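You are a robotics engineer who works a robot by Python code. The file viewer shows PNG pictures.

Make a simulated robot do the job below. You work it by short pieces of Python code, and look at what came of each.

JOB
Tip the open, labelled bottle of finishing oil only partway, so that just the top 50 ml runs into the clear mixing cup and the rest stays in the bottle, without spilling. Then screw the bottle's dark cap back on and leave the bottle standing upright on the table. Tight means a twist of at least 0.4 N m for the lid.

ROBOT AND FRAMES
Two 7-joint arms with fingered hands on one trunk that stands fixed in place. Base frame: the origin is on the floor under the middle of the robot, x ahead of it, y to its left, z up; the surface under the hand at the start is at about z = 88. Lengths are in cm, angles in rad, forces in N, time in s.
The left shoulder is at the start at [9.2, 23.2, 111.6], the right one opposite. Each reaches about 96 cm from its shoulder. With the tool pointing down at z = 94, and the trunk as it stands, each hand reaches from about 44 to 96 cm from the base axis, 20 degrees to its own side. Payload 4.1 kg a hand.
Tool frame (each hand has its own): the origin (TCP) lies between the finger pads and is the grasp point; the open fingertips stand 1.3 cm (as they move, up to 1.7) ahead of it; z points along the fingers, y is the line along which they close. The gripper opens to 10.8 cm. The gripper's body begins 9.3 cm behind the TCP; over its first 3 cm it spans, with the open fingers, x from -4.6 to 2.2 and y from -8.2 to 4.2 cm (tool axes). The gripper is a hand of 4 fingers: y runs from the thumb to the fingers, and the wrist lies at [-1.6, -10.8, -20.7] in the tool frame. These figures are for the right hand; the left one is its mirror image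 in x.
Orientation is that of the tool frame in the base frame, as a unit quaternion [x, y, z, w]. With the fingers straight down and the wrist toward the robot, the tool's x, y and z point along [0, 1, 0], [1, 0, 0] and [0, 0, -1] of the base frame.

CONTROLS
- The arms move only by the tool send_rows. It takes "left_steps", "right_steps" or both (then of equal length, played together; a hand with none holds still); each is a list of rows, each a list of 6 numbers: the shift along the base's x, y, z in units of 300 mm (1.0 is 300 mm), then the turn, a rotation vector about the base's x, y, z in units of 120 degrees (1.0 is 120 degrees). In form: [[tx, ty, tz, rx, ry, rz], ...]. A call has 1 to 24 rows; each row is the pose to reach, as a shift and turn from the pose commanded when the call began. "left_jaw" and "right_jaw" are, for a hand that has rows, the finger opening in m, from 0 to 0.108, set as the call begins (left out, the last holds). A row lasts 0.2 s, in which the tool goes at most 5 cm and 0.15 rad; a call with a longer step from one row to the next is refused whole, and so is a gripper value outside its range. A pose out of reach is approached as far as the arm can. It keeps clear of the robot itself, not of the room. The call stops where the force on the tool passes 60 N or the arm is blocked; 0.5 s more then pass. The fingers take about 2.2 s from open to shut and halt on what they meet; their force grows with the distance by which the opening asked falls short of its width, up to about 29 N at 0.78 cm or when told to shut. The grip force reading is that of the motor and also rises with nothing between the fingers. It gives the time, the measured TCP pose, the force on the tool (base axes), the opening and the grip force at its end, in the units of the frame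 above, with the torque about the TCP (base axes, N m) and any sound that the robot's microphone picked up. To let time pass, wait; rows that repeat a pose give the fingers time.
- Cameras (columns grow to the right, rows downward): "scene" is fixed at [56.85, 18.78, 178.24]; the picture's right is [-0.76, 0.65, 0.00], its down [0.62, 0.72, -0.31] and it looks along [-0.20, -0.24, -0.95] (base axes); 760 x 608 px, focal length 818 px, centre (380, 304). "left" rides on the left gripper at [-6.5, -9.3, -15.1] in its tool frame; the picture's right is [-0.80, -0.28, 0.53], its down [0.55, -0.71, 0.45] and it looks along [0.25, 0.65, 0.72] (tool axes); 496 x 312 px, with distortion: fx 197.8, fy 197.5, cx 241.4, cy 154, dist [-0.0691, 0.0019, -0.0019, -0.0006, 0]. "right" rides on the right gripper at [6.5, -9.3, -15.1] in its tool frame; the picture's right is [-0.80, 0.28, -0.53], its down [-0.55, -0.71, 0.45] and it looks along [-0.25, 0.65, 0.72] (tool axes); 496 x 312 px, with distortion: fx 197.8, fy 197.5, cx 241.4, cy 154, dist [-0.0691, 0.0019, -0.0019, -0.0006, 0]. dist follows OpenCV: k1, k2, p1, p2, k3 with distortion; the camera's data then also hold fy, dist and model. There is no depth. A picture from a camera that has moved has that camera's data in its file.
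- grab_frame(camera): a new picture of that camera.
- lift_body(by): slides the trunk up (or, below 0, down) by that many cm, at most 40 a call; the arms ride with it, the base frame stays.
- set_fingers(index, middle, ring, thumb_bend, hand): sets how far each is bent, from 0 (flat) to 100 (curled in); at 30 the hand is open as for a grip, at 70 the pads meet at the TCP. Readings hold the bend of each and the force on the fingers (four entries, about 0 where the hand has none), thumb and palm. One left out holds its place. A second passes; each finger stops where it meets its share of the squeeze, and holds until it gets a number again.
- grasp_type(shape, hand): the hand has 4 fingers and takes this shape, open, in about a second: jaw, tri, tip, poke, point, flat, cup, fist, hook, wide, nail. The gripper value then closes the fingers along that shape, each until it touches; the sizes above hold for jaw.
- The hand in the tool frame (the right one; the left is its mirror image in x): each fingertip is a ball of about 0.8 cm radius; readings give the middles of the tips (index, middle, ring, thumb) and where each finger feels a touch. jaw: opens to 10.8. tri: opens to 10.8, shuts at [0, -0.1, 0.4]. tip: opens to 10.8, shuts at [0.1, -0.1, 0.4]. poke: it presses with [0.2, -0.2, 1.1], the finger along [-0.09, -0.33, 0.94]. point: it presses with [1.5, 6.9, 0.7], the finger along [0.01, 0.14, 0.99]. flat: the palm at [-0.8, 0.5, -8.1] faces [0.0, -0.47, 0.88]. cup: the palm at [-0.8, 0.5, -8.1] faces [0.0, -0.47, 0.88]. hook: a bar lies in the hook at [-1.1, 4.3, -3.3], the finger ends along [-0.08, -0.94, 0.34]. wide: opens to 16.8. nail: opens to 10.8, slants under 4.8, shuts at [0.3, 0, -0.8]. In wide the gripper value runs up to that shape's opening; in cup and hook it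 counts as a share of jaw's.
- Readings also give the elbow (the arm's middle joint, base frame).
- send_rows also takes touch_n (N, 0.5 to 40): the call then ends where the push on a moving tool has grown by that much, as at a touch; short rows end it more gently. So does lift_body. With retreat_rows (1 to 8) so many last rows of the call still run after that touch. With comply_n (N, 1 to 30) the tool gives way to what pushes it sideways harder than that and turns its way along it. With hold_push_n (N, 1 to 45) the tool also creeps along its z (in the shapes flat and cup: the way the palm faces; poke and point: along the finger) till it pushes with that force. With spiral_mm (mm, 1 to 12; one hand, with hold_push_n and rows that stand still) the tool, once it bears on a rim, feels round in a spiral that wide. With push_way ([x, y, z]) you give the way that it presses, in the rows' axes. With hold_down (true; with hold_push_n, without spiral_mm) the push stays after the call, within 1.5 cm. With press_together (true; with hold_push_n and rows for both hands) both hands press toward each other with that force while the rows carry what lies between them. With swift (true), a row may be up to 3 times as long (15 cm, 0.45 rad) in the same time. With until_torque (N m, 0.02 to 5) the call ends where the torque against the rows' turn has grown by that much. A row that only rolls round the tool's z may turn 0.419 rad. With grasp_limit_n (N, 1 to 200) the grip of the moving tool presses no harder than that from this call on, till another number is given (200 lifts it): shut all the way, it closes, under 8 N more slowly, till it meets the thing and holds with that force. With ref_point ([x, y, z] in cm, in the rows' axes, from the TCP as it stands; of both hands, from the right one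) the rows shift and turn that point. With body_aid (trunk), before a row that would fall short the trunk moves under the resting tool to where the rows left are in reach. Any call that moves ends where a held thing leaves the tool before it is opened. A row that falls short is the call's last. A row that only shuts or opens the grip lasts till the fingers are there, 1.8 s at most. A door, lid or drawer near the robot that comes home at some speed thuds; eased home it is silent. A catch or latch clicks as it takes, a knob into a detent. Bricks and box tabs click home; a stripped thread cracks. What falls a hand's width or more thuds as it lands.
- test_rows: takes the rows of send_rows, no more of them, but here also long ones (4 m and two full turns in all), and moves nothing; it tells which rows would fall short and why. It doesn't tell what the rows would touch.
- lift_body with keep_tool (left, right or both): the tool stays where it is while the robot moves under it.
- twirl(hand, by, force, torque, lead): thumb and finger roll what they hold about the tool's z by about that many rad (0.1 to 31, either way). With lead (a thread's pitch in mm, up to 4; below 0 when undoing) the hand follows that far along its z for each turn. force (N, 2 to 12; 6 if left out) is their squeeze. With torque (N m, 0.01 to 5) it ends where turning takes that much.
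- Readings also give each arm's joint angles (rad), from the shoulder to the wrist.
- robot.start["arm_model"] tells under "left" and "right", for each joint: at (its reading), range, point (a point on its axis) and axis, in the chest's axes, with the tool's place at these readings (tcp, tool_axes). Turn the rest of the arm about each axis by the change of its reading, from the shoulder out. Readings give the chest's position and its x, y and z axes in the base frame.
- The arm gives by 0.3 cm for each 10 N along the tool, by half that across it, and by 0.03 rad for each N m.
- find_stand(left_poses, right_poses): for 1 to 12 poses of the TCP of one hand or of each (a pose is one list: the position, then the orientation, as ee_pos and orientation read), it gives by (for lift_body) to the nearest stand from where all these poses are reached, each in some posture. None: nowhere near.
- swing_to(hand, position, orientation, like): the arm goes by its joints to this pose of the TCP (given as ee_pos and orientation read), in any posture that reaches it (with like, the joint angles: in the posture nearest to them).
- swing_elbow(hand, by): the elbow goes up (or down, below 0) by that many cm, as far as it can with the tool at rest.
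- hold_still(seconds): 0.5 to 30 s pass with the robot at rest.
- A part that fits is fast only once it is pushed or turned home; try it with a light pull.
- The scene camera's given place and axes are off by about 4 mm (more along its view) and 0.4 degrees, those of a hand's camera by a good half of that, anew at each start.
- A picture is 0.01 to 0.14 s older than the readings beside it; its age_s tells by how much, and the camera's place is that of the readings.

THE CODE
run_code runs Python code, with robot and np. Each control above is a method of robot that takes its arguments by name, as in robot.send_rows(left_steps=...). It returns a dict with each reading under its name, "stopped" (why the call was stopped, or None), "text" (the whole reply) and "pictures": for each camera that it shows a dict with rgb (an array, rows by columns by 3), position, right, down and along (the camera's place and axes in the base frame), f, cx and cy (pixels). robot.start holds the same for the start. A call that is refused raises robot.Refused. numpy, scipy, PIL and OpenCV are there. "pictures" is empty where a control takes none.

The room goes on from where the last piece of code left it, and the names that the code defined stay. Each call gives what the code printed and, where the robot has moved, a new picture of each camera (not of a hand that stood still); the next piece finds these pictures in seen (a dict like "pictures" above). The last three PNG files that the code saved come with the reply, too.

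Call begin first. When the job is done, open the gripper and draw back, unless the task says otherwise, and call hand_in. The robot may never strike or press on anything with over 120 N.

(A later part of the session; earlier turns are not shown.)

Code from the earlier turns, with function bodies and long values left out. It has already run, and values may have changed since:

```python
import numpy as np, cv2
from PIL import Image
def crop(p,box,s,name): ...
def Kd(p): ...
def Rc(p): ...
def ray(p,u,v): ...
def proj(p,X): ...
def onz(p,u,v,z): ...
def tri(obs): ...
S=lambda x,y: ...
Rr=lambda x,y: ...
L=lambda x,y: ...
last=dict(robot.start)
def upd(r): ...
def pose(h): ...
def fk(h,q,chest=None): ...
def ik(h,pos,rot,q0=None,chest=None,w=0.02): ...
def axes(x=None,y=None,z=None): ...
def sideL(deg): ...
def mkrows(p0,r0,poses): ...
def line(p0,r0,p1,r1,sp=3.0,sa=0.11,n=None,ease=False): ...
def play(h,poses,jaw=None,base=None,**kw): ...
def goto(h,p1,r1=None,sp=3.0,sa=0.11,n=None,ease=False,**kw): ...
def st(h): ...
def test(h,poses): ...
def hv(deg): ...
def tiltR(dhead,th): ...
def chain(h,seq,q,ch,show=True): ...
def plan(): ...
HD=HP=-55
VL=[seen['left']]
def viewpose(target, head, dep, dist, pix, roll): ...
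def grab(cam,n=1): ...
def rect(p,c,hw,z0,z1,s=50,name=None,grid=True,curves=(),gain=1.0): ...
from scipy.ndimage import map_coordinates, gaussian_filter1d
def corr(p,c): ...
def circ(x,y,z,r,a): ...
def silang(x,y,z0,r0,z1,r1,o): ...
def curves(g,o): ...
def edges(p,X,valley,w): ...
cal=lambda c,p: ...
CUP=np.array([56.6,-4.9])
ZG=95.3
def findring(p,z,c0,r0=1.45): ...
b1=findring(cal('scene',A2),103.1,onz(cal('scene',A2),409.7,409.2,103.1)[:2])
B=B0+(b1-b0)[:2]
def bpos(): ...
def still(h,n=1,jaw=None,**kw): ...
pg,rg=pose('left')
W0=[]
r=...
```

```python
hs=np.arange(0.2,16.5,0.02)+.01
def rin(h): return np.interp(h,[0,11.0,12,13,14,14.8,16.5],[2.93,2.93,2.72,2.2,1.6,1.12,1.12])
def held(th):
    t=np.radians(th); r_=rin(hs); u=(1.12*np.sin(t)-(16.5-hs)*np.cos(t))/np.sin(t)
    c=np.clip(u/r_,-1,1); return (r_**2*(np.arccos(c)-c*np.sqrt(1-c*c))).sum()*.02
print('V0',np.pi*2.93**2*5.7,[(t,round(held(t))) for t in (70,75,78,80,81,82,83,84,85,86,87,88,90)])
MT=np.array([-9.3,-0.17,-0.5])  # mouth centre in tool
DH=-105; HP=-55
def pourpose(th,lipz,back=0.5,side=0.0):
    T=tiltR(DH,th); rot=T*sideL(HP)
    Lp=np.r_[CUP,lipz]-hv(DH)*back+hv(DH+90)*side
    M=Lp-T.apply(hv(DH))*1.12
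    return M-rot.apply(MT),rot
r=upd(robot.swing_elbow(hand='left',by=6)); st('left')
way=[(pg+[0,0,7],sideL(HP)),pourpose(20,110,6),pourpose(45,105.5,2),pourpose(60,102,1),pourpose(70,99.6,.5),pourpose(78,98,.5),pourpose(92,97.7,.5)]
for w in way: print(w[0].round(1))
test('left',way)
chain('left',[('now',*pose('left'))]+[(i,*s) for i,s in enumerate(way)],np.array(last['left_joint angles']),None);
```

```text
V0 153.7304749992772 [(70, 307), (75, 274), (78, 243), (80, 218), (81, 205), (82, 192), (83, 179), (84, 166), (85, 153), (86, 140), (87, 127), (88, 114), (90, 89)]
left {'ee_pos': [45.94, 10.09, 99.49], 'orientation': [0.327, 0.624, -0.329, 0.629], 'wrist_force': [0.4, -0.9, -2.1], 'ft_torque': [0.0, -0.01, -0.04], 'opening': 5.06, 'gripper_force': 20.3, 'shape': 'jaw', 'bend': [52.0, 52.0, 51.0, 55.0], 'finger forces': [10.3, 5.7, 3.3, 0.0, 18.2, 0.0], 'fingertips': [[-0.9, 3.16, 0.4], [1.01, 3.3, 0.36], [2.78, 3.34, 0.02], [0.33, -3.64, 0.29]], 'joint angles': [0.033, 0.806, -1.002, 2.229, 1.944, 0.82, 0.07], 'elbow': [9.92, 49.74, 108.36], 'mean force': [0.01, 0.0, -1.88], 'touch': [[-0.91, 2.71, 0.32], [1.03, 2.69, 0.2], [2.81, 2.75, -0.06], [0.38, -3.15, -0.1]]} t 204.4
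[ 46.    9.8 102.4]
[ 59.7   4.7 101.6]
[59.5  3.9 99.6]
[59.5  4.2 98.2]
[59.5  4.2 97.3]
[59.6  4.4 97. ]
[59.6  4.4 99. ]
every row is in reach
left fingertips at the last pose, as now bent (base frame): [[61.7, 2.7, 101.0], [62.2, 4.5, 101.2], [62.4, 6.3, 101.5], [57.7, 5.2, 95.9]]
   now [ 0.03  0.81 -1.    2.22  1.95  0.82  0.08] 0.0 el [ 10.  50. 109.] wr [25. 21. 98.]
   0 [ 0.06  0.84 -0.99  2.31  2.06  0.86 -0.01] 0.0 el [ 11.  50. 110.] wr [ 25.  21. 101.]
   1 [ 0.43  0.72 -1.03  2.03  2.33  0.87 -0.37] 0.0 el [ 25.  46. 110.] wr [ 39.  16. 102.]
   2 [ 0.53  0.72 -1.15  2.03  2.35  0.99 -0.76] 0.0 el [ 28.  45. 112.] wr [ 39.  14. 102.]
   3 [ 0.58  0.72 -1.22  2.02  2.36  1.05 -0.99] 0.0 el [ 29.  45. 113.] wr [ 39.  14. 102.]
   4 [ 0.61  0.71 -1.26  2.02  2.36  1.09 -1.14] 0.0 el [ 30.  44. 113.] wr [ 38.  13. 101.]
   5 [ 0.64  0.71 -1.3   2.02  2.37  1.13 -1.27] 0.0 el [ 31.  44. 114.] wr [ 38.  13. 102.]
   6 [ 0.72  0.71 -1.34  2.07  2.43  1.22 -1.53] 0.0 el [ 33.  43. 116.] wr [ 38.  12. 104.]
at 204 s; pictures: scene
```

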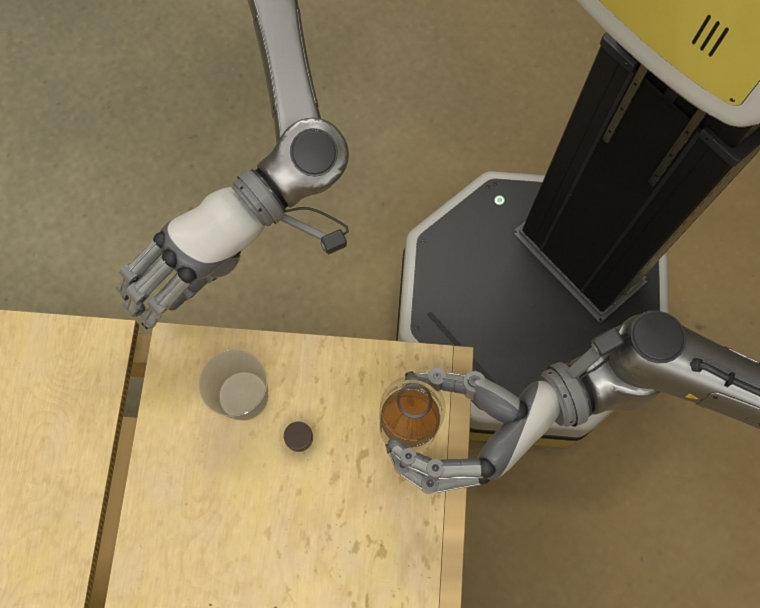

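```python
r=goto('left',*way[0],sp=0.8,ease=True)
r=goto('left',*way[1],sp=1.2,sa=0.05,ease=True)
print(r['stopped'],last['left_ee_pos'],last['left_joint angles'])
if not r['stopped']:
    r=goto('left',*way[2],sp=1.0,sa=0.05,ease=True)
if not r['stopped']:
    r=goto('left',*way[3],sp=1.0,sa=0.04,ease=True)
st('left')
```

```text
None [59.75, 4.56, 101.58] [0.431, 0.712, -1.025, 2.033, 2.321, 0.869, -0.377]
left {'ee_pos': [59.45, 4.21, 98.24], 'orientation': [0.628, 0.618, 0.061, 0.469], 'wrist_force': [-0.4, 0.1, -2.5], 'ft_torque': [-0.05, -0.02, -0.02], 'opening': 5.03, 'gripper_force': 19.5, 'shape': 'jaw', 'bend': [52.0, 52.0, 51.0, 55.0], 'finger forces': [9.7, 5.2, 3.2, 0.1, 18.5, 0.1], 'fingertips': [[-0.9, 3.16, 0.4], [0.92, 3.26, 0.43], [2.65, 3.32, 0.04], [0.33, -3.64, 0.29]], 'joint angles': [0.571, 0.723, -1.21, 2.039, 2.351, 1.045, -0.995], 'elbow': [28.62, 45.06, 112.62], 'mean force': [0.01, 0.0, -1.88], 'touch': [[-0.97, 2.62, 0.32], [0.83, 2.75, 0.27], [2.74, 2.77, -0.02], [0.29, -3.19, -0.07]]} t 216.7
at 217 s; pictures: scene, left
```

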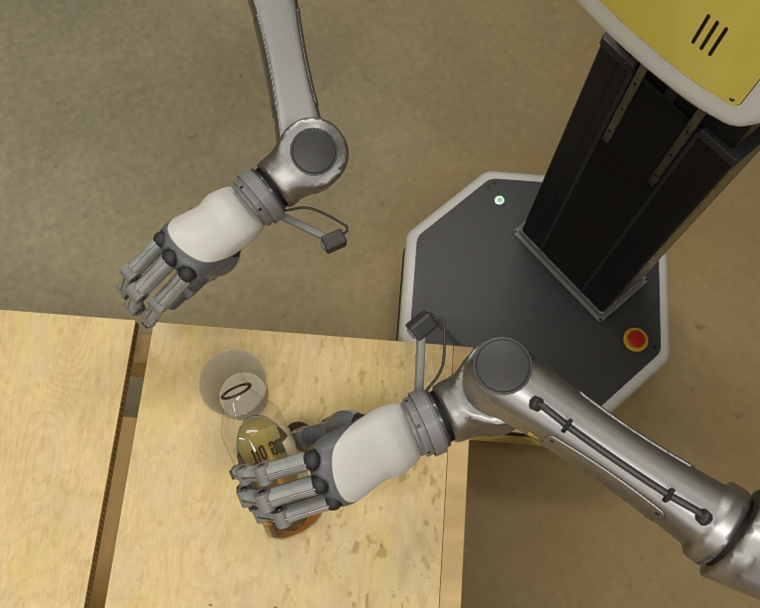

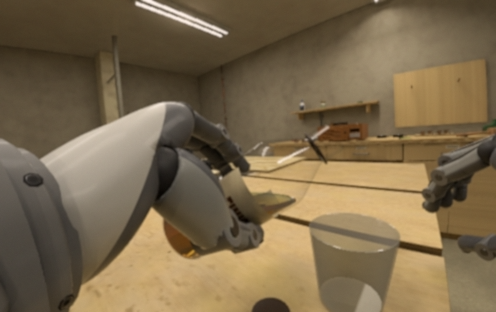

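```python
r=goto('left',*way[4],sp=0.5,sa=0.02,ease=True)
def look(name='a.png',n=2,curves=()):
    pl,pr=grab('left',n),grab('right',n)
    a=rect(pl,CUP,7,86,103,45,gain=1.2,curves=curves); b=rect(cal('right',pr),[56.74,-4.99],6,86,103,45,gain=1.3,curves=curves)
    Image.fromarray(np.hstack([a,b])).save(name); return pl,pr
def tilt():
    p,r_=pose('left'); return np.degrees(np.arccos(-r_.apply([1,0,0])[2]))
def mouthc():
    p,r_=pose('left'); a=np.linspace(0,6.28,30)
    return [p+r_.apply(MT+np.c_[0*a+dx,rr*np.cos(a),rr*np.sin(a)]) for dx,rr in ((0,1.25),(1.7,1.5))]
print(tilt()); L70=look(n=5,curves=mouthc())
crop(grab('scene',3),(170,320,370,520),4,'b.png')
```

```text
70.13414313917734
at 220 s; pictures: scene, left, a.png, b.png
```

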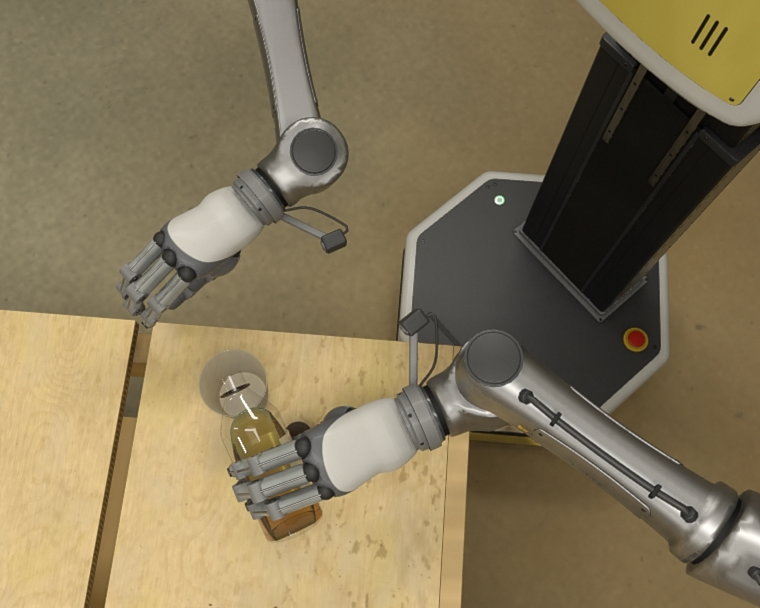

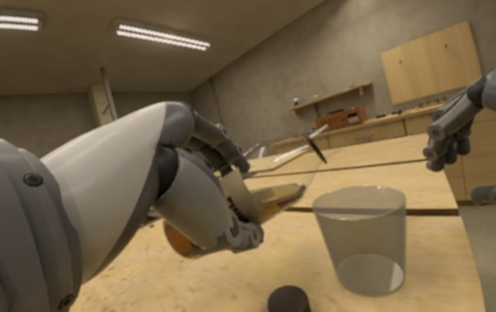

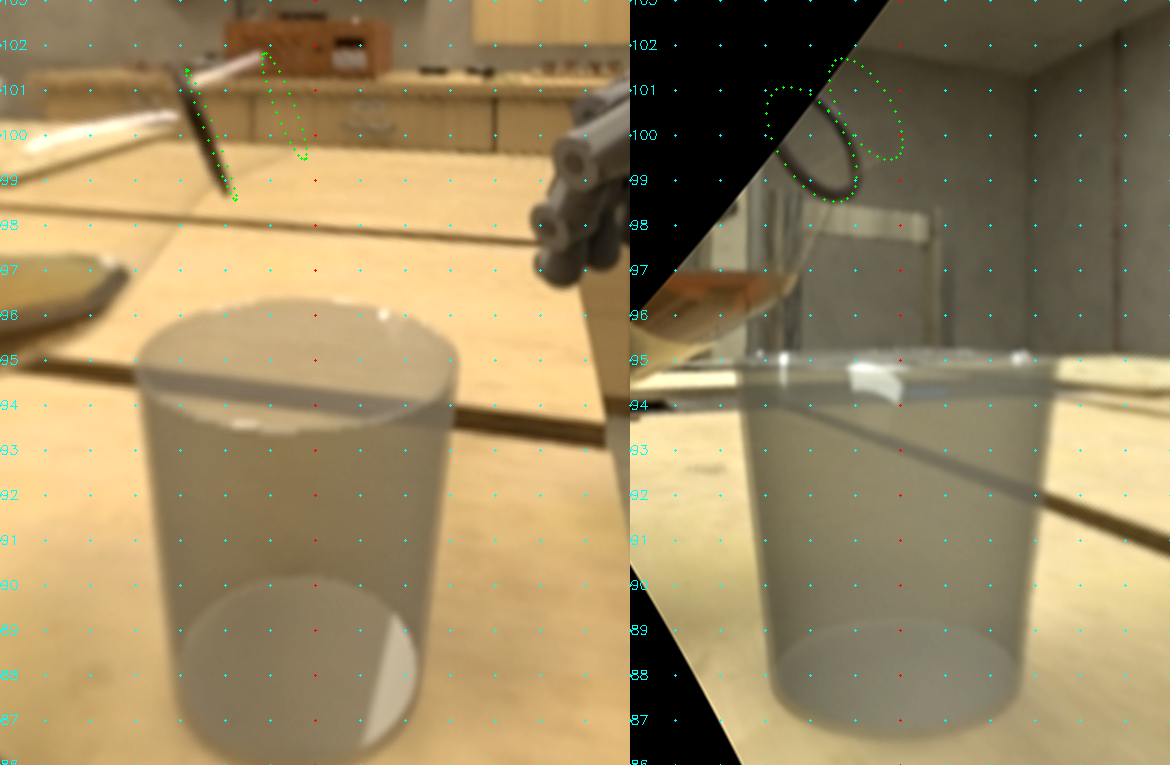

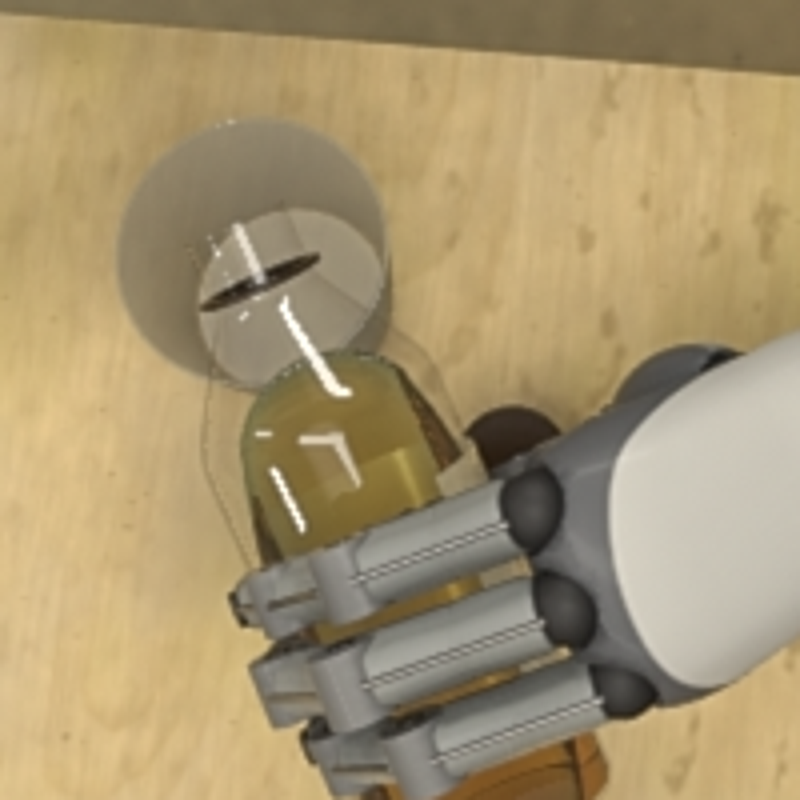

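```python
def tip(th,lipz=98.0,n=None,**kw):
    return goto('left',*pourpose(th,lipz,0.7),sp=0.4,sa=0.012,ease=True,n=n,**kw)
r=tip(76,98.6); print(tilt(),last['left_wrist_force'])
look('b.png',n=2)
r=tip(80,98.1); print(tilt(),last['left_wrist_force'],last['left_finger forces'])
r=upd(robot.hold_still(seconds=1))
L80=look(n=5)
```

```text
75.7555775991975 [0.7, 0.0, -1.8]
80.39852178059793 [-0.3, 0.5, -2.1] [10.9, 6.3, 3.4, 0.1, 20.9, 0.0]
at 227 s; pictures: scene, left, b.png, a.png
```

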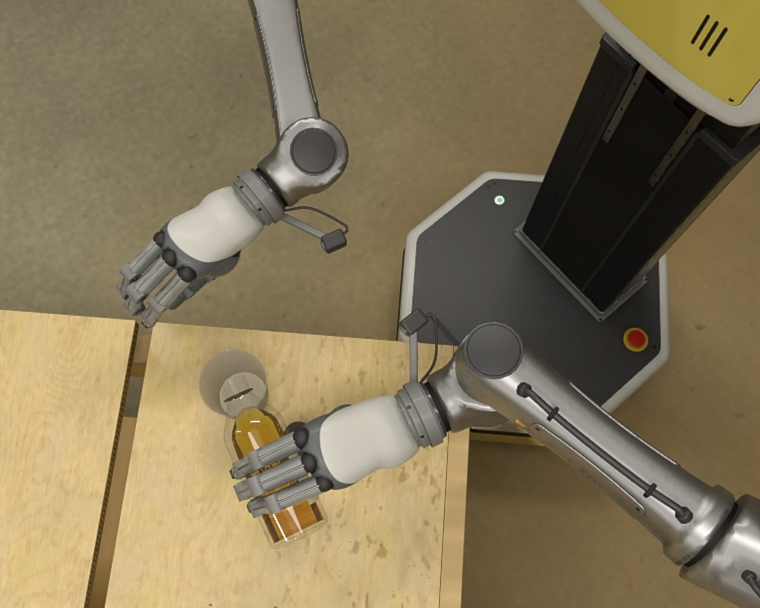

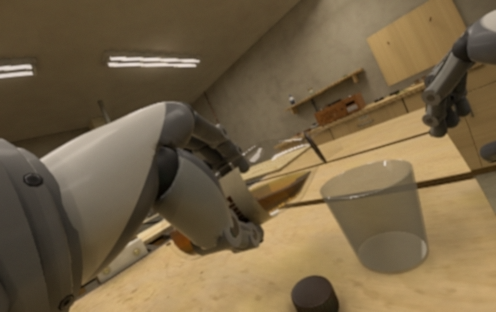

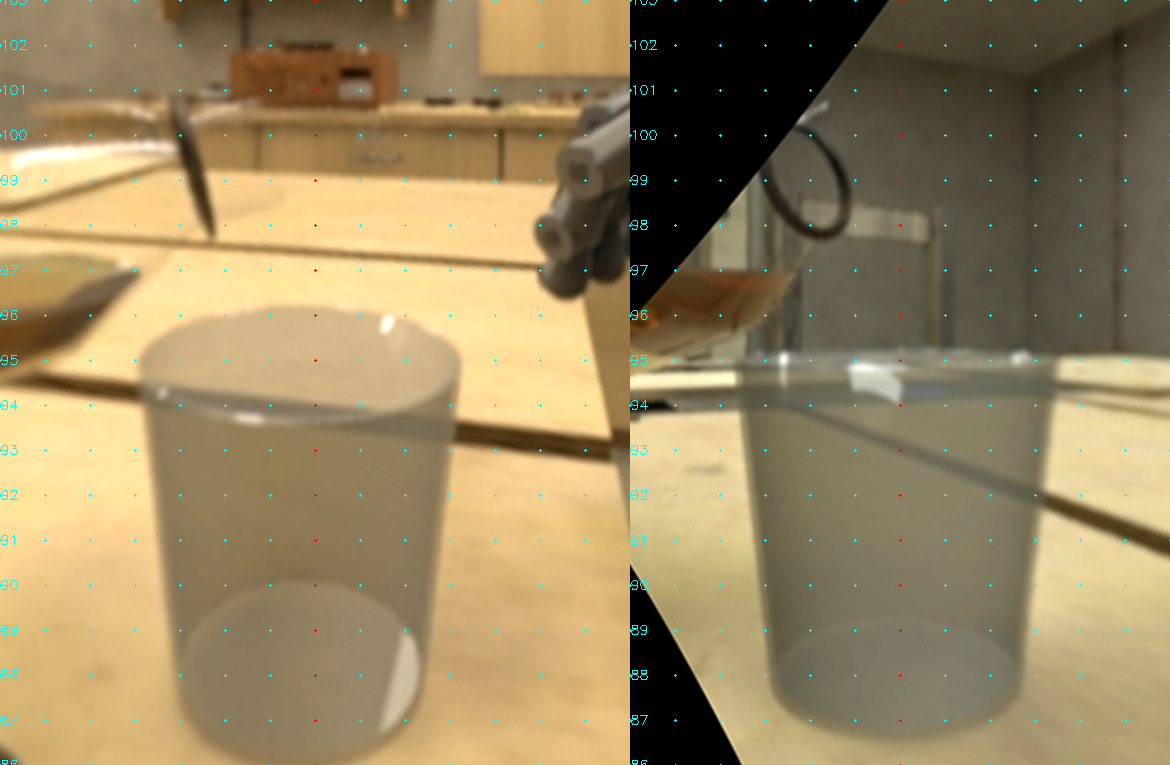

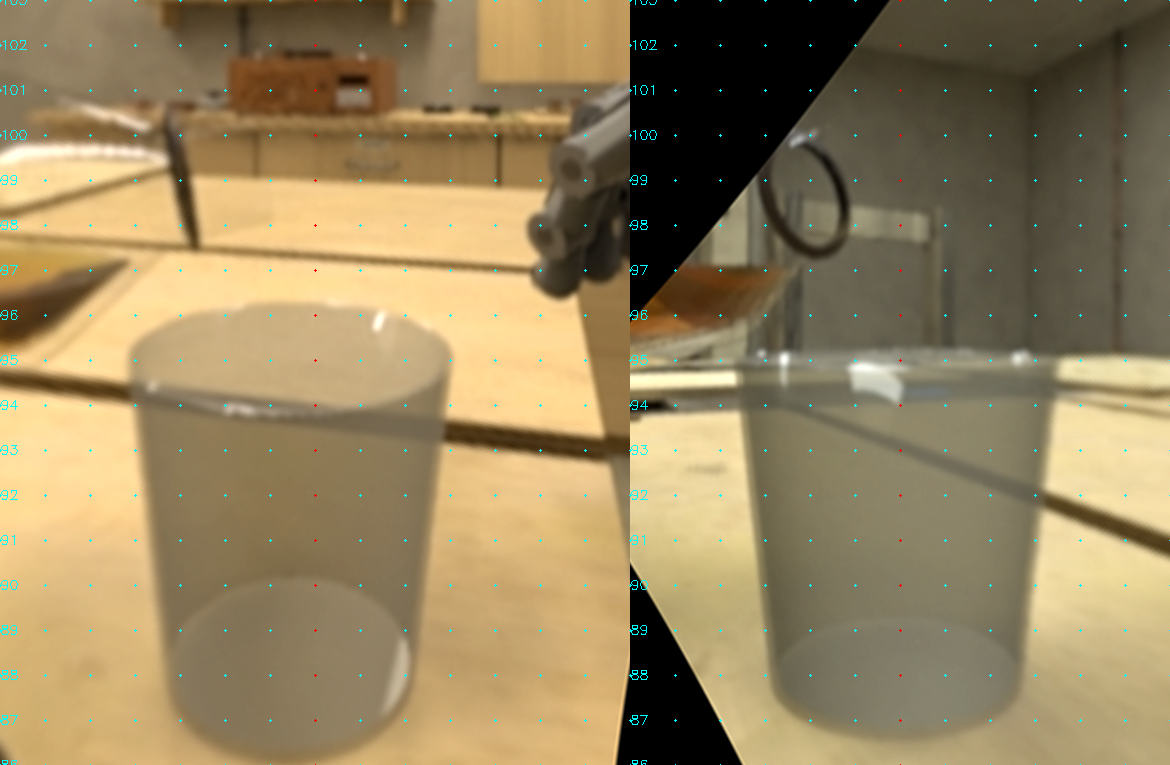

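```python
AX=np.cross([0,0,1],hv(DH)); cmdtilt=80.2
def dtip(d,n=4,hold=0,dz=0.0):
    global cmdtilt
    p,r_=pose('left'); lip=r_.apply(MT)+tiltR(DH,cmdtilt).apply(hv(DH))*1.12
    s=(1-np.cos(np.pi*np.arange(1,n+1)/n))/2; s=np.r_[s,np.ones(hold)]
    r=upd(robot.send_rows(left_steps=[[0,0,dz*t/30,*(AX*d*t/120)] for t in s],ref_point=list(lip)))
    cmdtilt+=d
    if r['stopped']: print('STOPPED',r['stopped'])
    return r
CUPR=[56.74,-4.99]
def rimg(p): return rect(cal('right',p),CUPR,4,86,99,20,grid=False).astype(float)
base=rimg(L80[1])
def change(p):
    d=np.abs(cv2.GaussianBlur(rimg(p)-base,(0,0),1.5)).max(2); return int((d[110:,30:130]>12).sum())
dtip(3,8,5)
for i in range(7):
    dtip(1,4,8); p=grab('right',2); c=change(p); print(round(cmdtilt,1),round(tilt(),2),c,last['clock'])
    if c>60: break
look(n=2);
```

```text
84.2 84.44 0 232.8
85.2 85.48 0 235.7
86.2 86.33 0 238.6
87.2 87.43 86 241.5
at 242 s; pictures: scene, left, a.png
```

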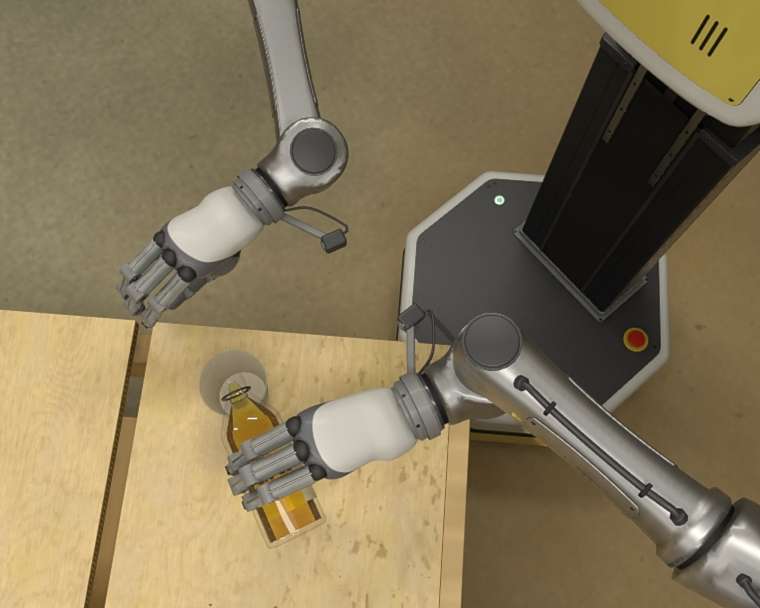

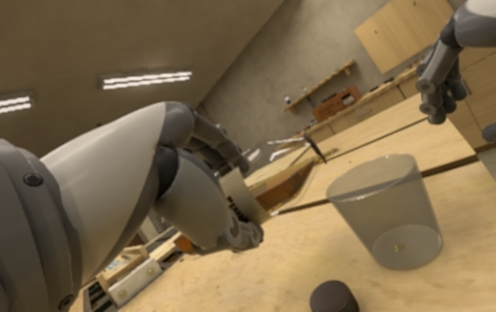

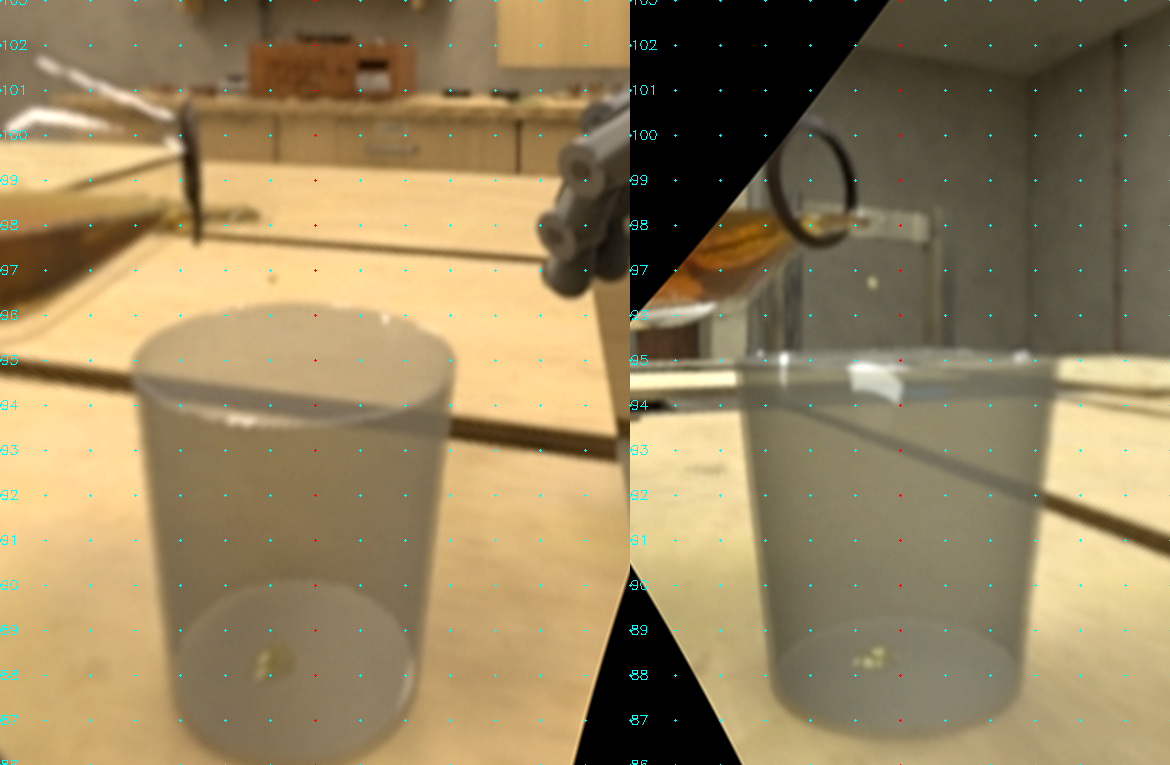

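```python
dtip(1.6,5,2)
seq=[]
for i in range(4):
    r=upd(robot.hold_still(seconds=1.5)); p=grab('right',1); seq.append((last['clock'],p))
Image.fromarray(np.hstack([rect(cal('right',p),CUPR,4,86,100,40,gain=1.3) for t,p in seq])).save('b.png')
print([t for t,p in seq],tilt())
look(n=1);
```

```text
[244.9, 246.6, 248.2, 249.8] 88.61042137534652
at 253 s; pictures: scene, b.png, a.png
```

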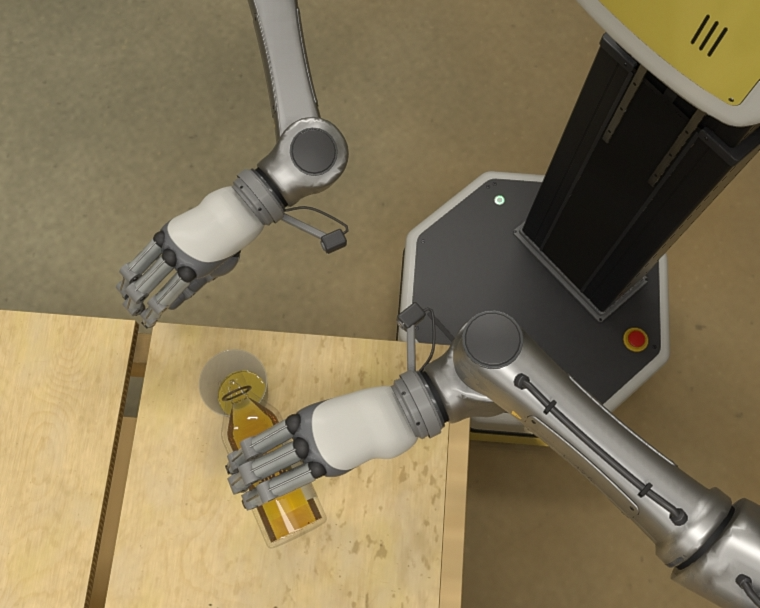

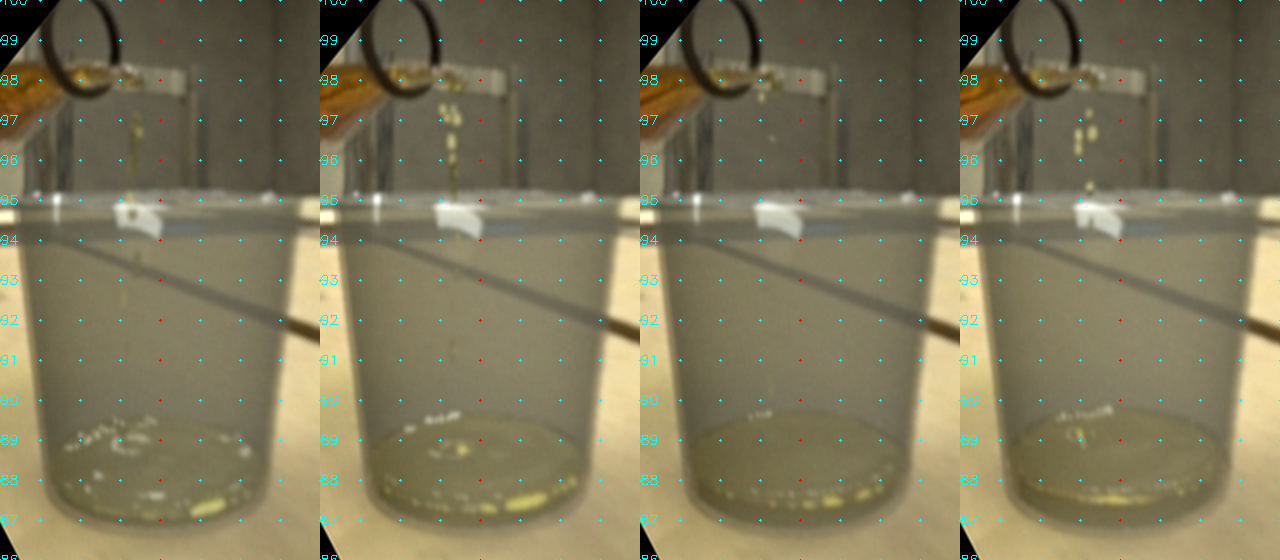

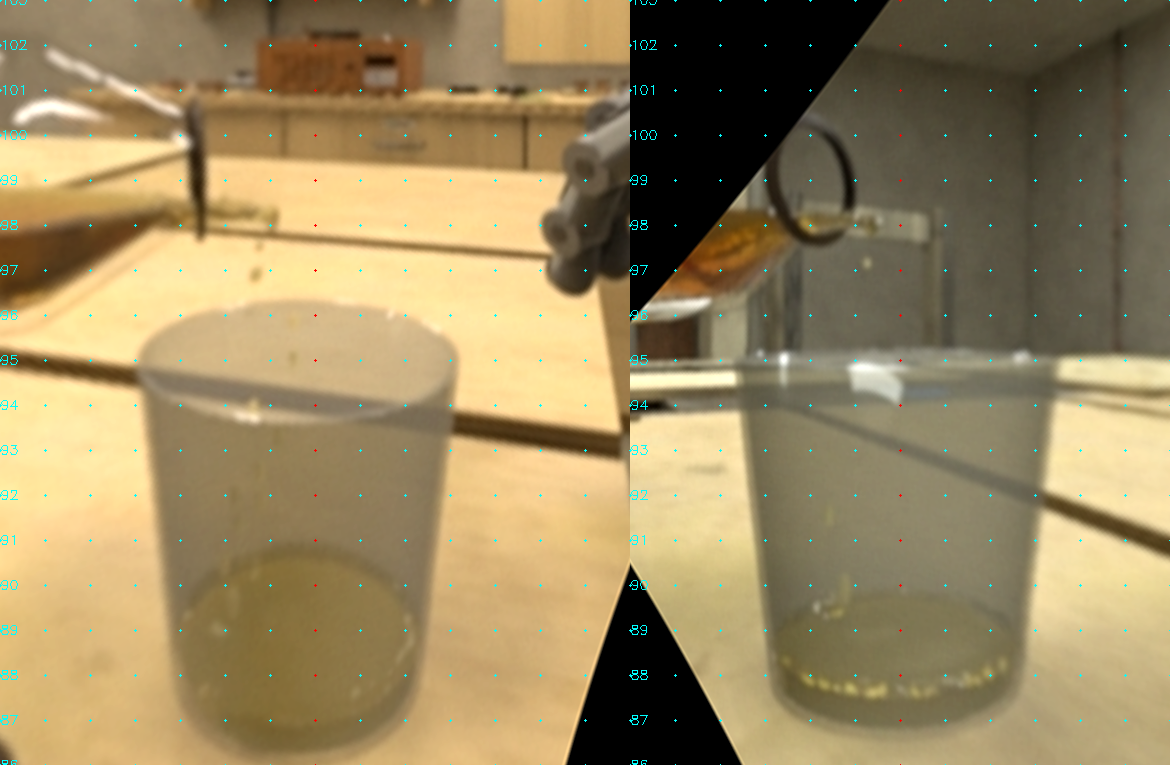

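```python
dtip(-4,3,3)
r=upd(robot.send_rows(left_steps=[[*(hv(DH)*0.9*t/30),0,0,0] for t in (.07,.25,.5,.75,.93,1)]))
r=upd(robot.hold_still(seconds=2))
baseR=rect(cal('right',L80[1]),CUPR,1.0,86,94,50,grid=False).astype(float)
zs=np.arange(94,86,-1/50)
def profile(p):
    im=rect(cal('right',p),CUPR,1.0,86,94,50,grid=False).astype(float)
    a=np.median(im[...,2]/(im[...,0]+1)-baseR[...,2]/(baseR[...,0]+1),axis=1); return gaussian_filter1d(a,2)
def level(p):
    a=-profile(p); a=a-np.median(a[:40]); top=np.percentile(a,90)
    i=np.argmax(gaussian_filter1d((a>top*0.5)*1.0,4)>0.5); za=zs[i]+0.01
    o=cal('right',p)['position']; D=np.linalg.norm(o[:2]-CUPR); z=88.5
    for k in range(4): rr=2.6+0.111*(z-88.3); z=o[2]+(za-o[2])*(D+rr*0.98)/D
    return z,za,top
pl,pr=look(n=6); print(level(pr),[round(level(p)[0],2) for t,p in seq])
import matplotlib; matplotlib.use('Agg'); import matplotlib.pyplot as plt
fig,ax=plt.subplots(2,1,figsize=(9,7)); ax[0].plot(zs,profile(pr)); ax[0].grid()
for c in range(3): ax[1].plot(zs,np.median(baseR[:,30:70,c],1))
ax[1].grid(); plt.savefig('b.png'); plt.close()
```

```text
(np.float64(88.18269595603365), np.float64(89.21000000000096), np.float64(0.09125512976298526)) [np.float64(88.38), np.float64(88.54), np.float64(88.63), np.float64(88.63)]
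Traceback (most recent call last):
  File "code33", line 17, in <module>
    import matplotlib; matplotlib.use('Agg'); import matplotlib.pyplot as plt
    ^^^^^^^^^^^^^^^^^
ModuleNotFoundError: No module named 'matplotlib'
at 262 s; pictures: scene, left, a.png
```

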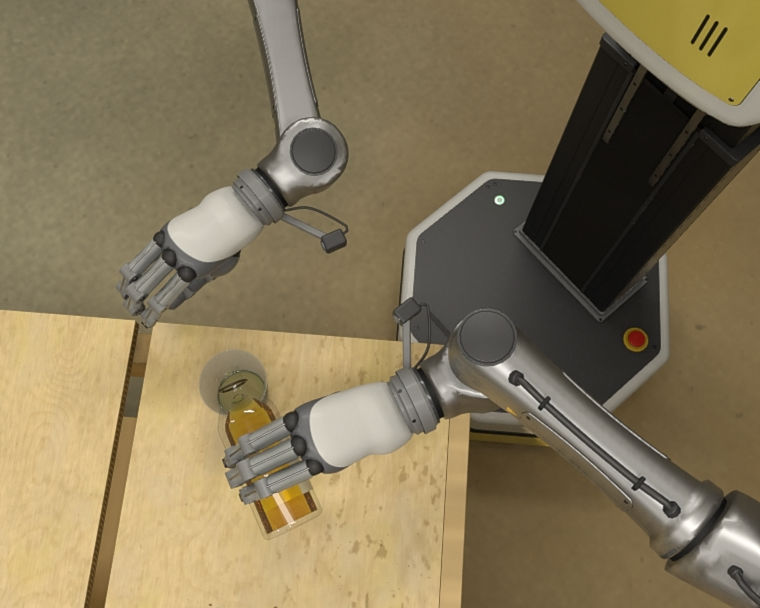

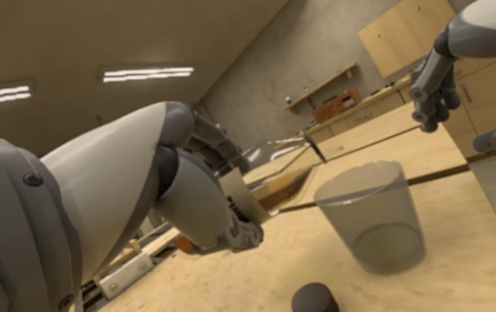

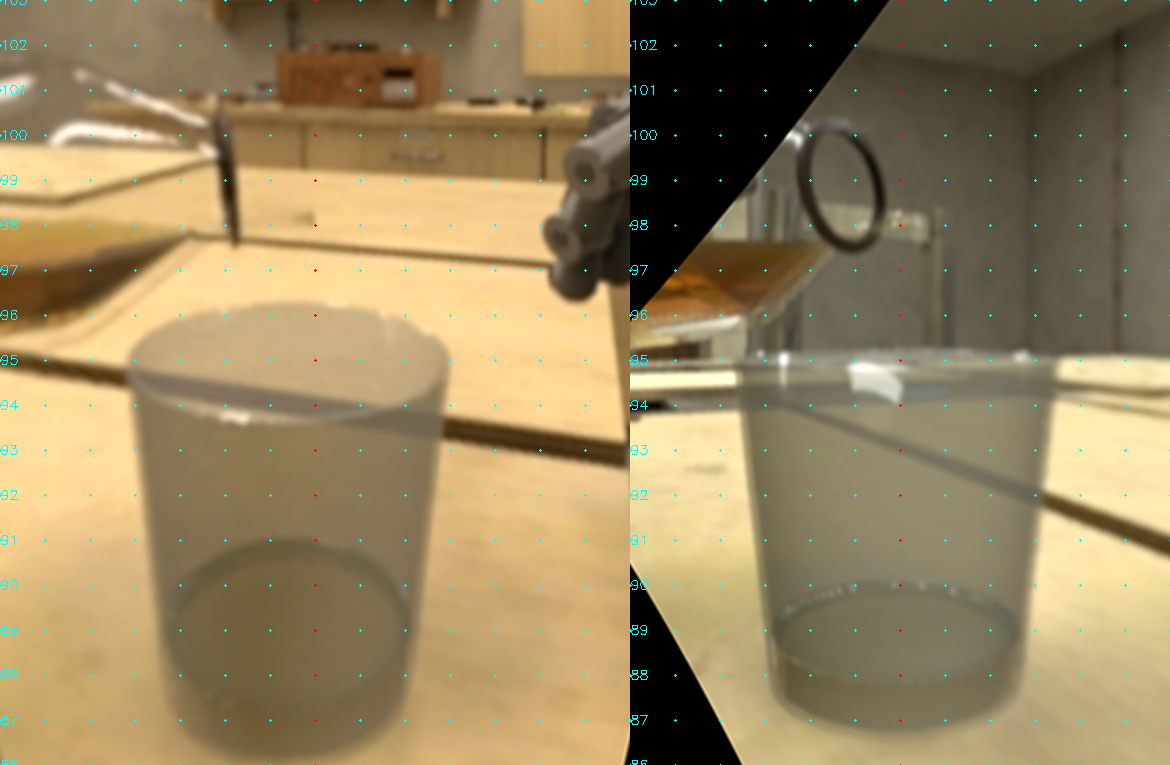

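```python
def weigh(n=2):
    w=[upd(robot.hold_still(seconds=30))['left_mean force'][2] for i in range(n)]; return w,np.mean(w)
W1=weigh(2); print(W1,'ml',(1.85+W1[1])/9.81/0.92*1000)
def big(p,name,curves=()):
    im=rect(cal('right',p),CUPR,3.6,86,93,130,gain=1.0,grid=False).astype(float)
    im=np.clip((im-60)*3.2,0,255).astype(np.uint8)
    for zz in np.arange(86,93.01,.5):
        y=int((93-zz)*130); cv2.putText(im,str(zz),(0,y+4),0,0.45,(0,0,255),1)
        for aa in range(-3,4): cv2.circle(im,(int((aa+3.6)*130),y),1,(255,0,0),-1)
    Image.fromarray(im).save(name)
R1=grab('right',8); big(R1,'a.png'); big(L80[1],'b.png'); print(cal('right',R1)['position'],cal('right',L80[1])['position'])
```

```text
([-1.69, -1.66], np.float64(-1.6749999999999998)) ml 19.39015201879186
[ 41.097 -10.561  95.939] [ 41.107 -10.561  95.939]
at 322 s; pictures: scene, a.png, b.png
```

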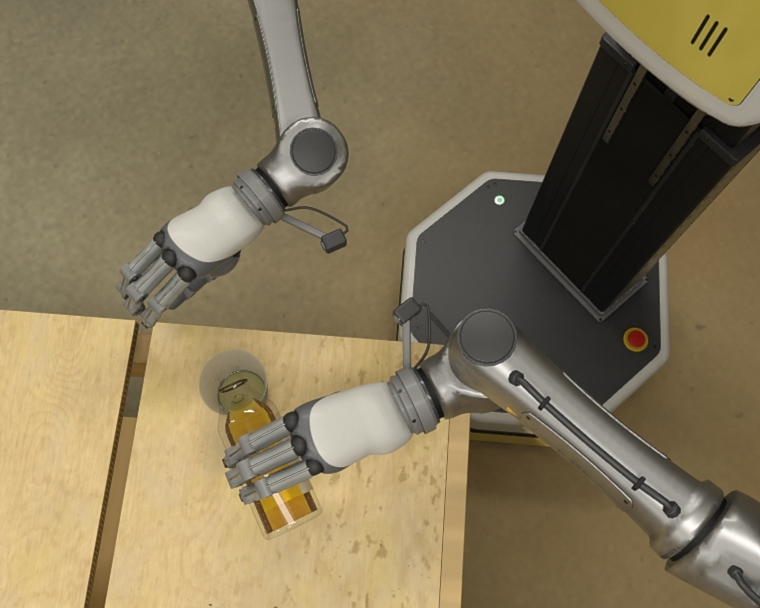

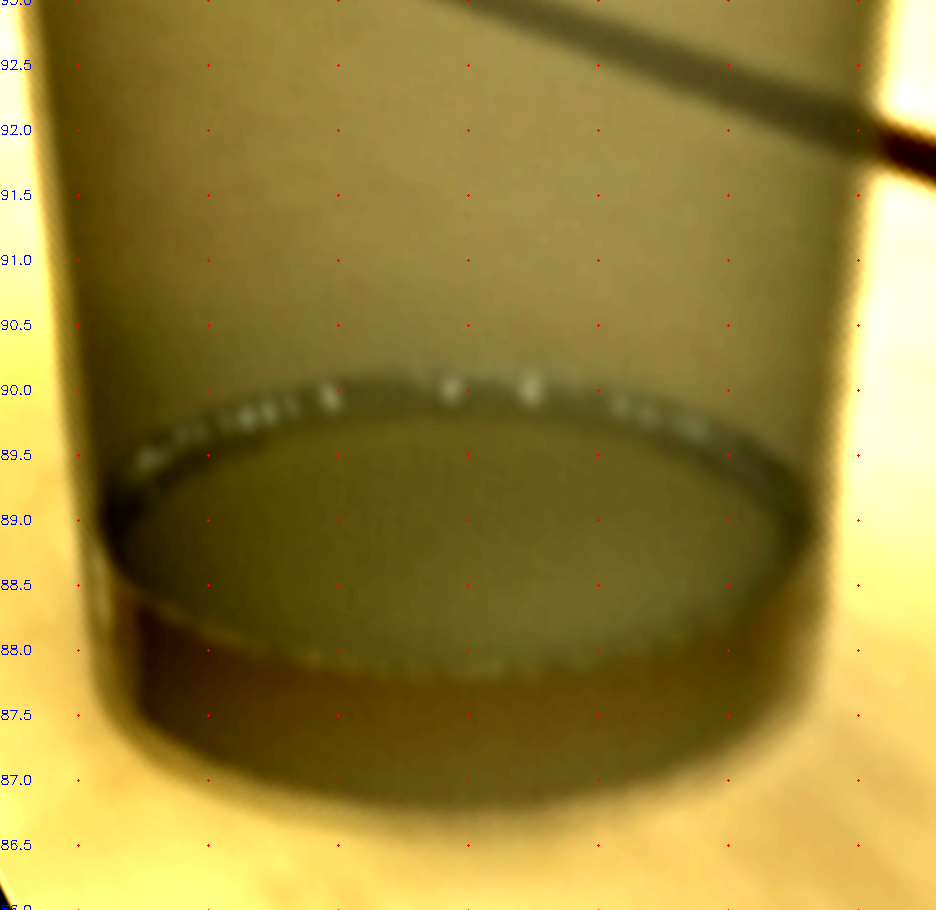

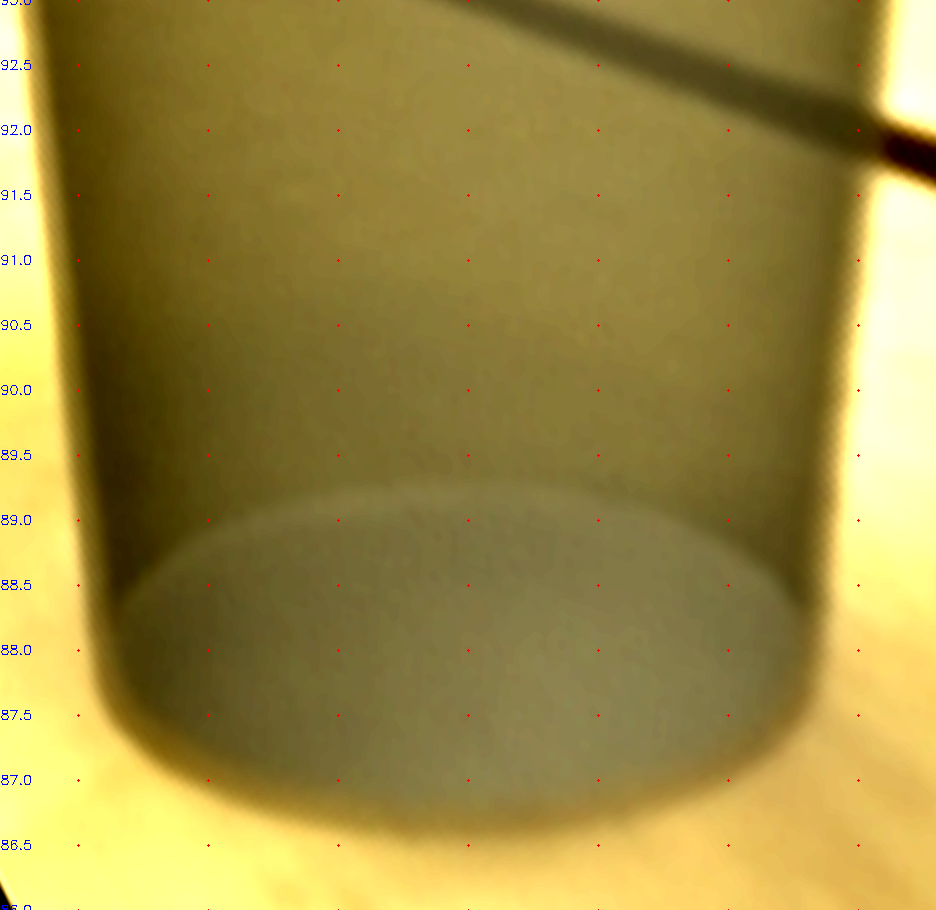

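```python
def vol(z):
    h=z-88.23; r1=2.62+.111*h; return np.pi*h*(2.62**2+2.62*r1+r1*r1)/3
def pour(th,stop,tmax):
    dtip(th-cmdtilt,8,0); t0=last['clock']; out=[]
    try:
        while last['clock']-t0<tmax:
            r=upd(robot.hold_still(seconds=0.5)); p=grab('right',1); z=level(p)[0]; out.append((last['clock'],z,p))
            if z>stop and len(out)>1 and out[-2][1]>stop-0.25: break
    finally:
        dtip(-4.5,3,3)
    print([(round(t-t0,1),round(z,2)) for t,z,p in out]); return out
o2=pour(90.7,89.85,14)
r=upd(robot.hold_still(seconds=3))
Image.fromarray(np.hstack([rect(cal('right',o2[i][2]),CUPR,4,86,100,40,gain=1.3) for i in np.linspace(1,len(o2)-1,4).astype(int)])).save('b.png')
R2=grab('right',8); big(R2,'a.png')
```

```text
[(0.5, np.float64(88.32)), (1.2, np.float64(88.29)), (1.9, np.float64(88.27)), (2.6, np.float64(88.23)), (3.3, np.float64(88.27)), (3.9, np.float64(88.25)), (4.6, np.float64(88.25)), (5.2, np.float64(88.27)), (5.9, np.float64(88.23)), (6.5, np.float64(88.25)), (7.2, np.float64(88.29)), (7.9, np.float64(88.25)), (8.5, np.float64(88.25)), (9.2, np.float64(88.25)), (9.9, np.float64(88.23)), (10.5, np.float64(88.23)), (11.0, np.float64(88.2)), (11.5, np.float64(88.16)), (12.0, np.float64(88.16)), (12.5, np.float64(88.14)), (13.1, np.float64(88.18)), (13.6, np.float64(88.18)), (14.1, np.float64(88.16))]
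at 343 s; pictures: scene, b.png, a.png
```

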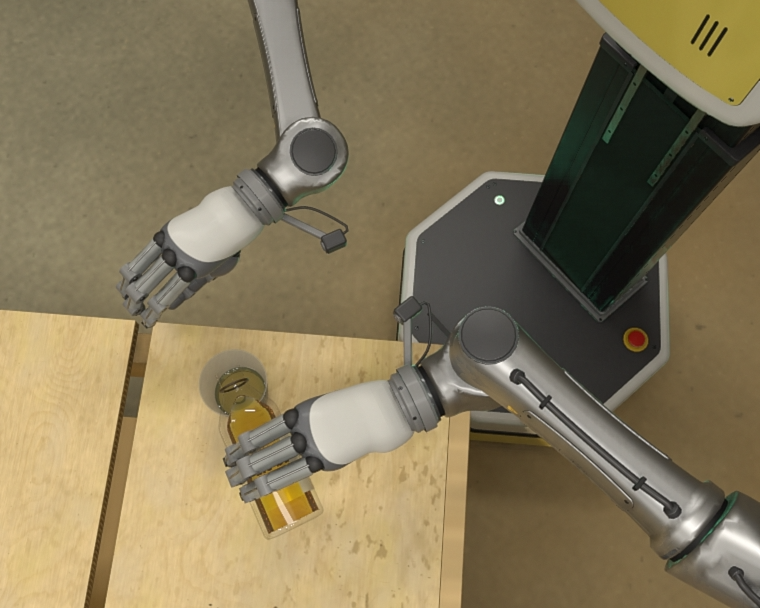

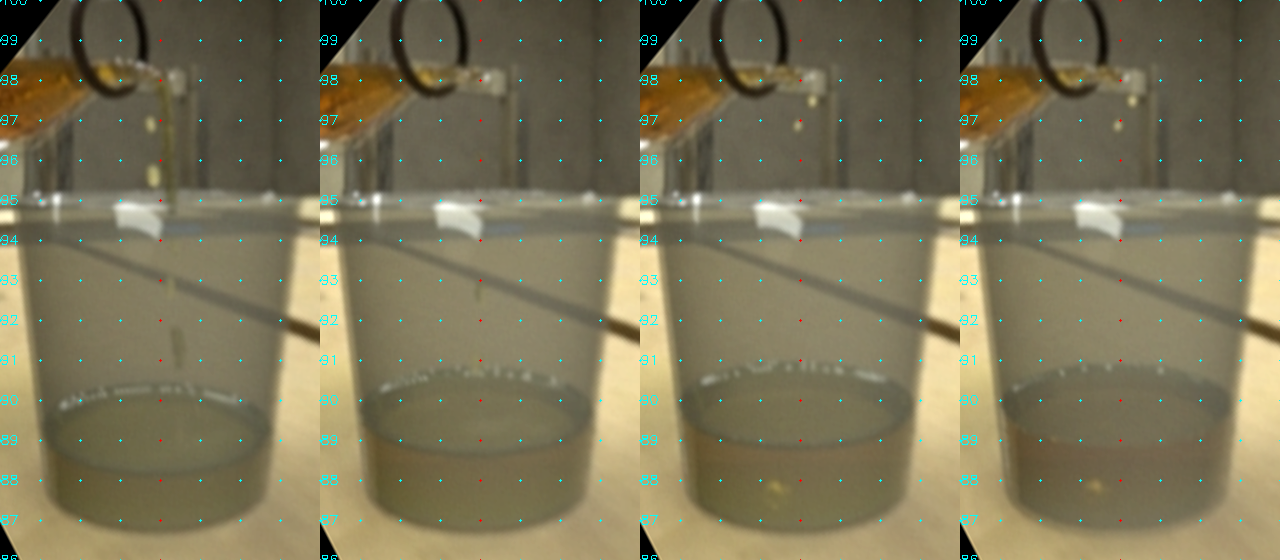

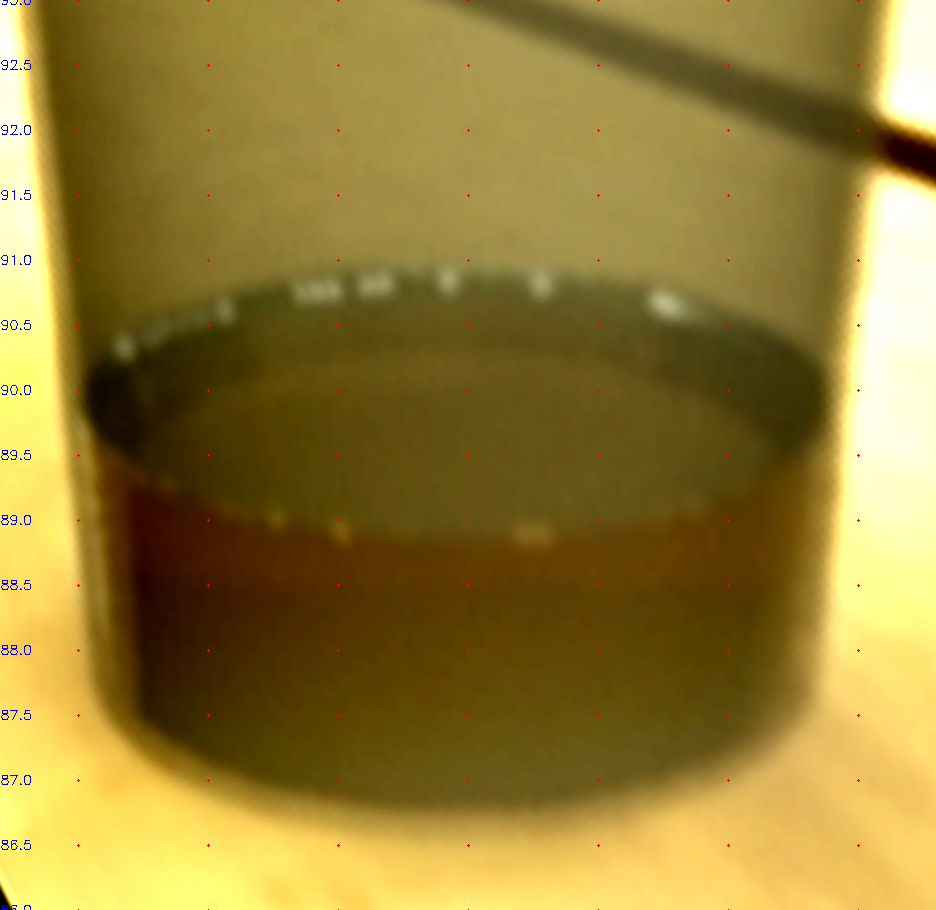

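```python
print(vol(90.1),vol(89.17))
W2=weigh(4); print(W2,'ml',(1.85+W2[1])/9.81/0.92*1000)
R2=grab('right',8)
def redprof(p):
    im=rect(cal('right',p),CUPR,0.8,86,94,50,grid=False).astype(float)
    return gaussian_filter1d(np.median(im[...,0]-im[...,1],axis=1),2),gaussian_filter1d(np.median(im[...,0]-im[...,2],axis=1),2)
def nearedge(p):
    a,b=redprof(p); d=gaussian_filter1d(a+0.5*b,4,order=1); m=(zs>87.6)&(zs<89.9); i=np.argmax(np.where(m,d,-9))
    za=zs[i]; return round(za,2),round(95.94+(za-95.94)*(16.6-2.83)/16.6,2)
print(nearedge(R1),nearedge(R2),[nearedge(p)[0] for t,z,p in o2])
look(n=4);
```

```text
43.606100743935194 21.089246837316193
([-1.55, -1.49, -1.48, -1.5], np.float64(-1.505)) ml 38.22629969418962
(np.float64(87.86), np.float64(89.24)) (np.float64(88.9), np.float64(90.1)) [np.float64(87.98), np.float64(88.1), np.float64(88.2), np.float64(88.3), np.float64(88.36), np.float64(88.44), np.float64(88.48), np.float64(88.52), np.float64(88.58), np.float64(88.64), np.float64(88.68), np.float64(88.7), np.float64(88.72), np.float64(88.74), np.float64(88.76), np.float64(88.76), np.float64(88.78), np.float64(88.88), np.float64(88.88), np.float64(88.86), np.float64(88.88), np.float64(88.86), np.float64(88.88)]
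at 463 s; pictures: scene, a.png
```

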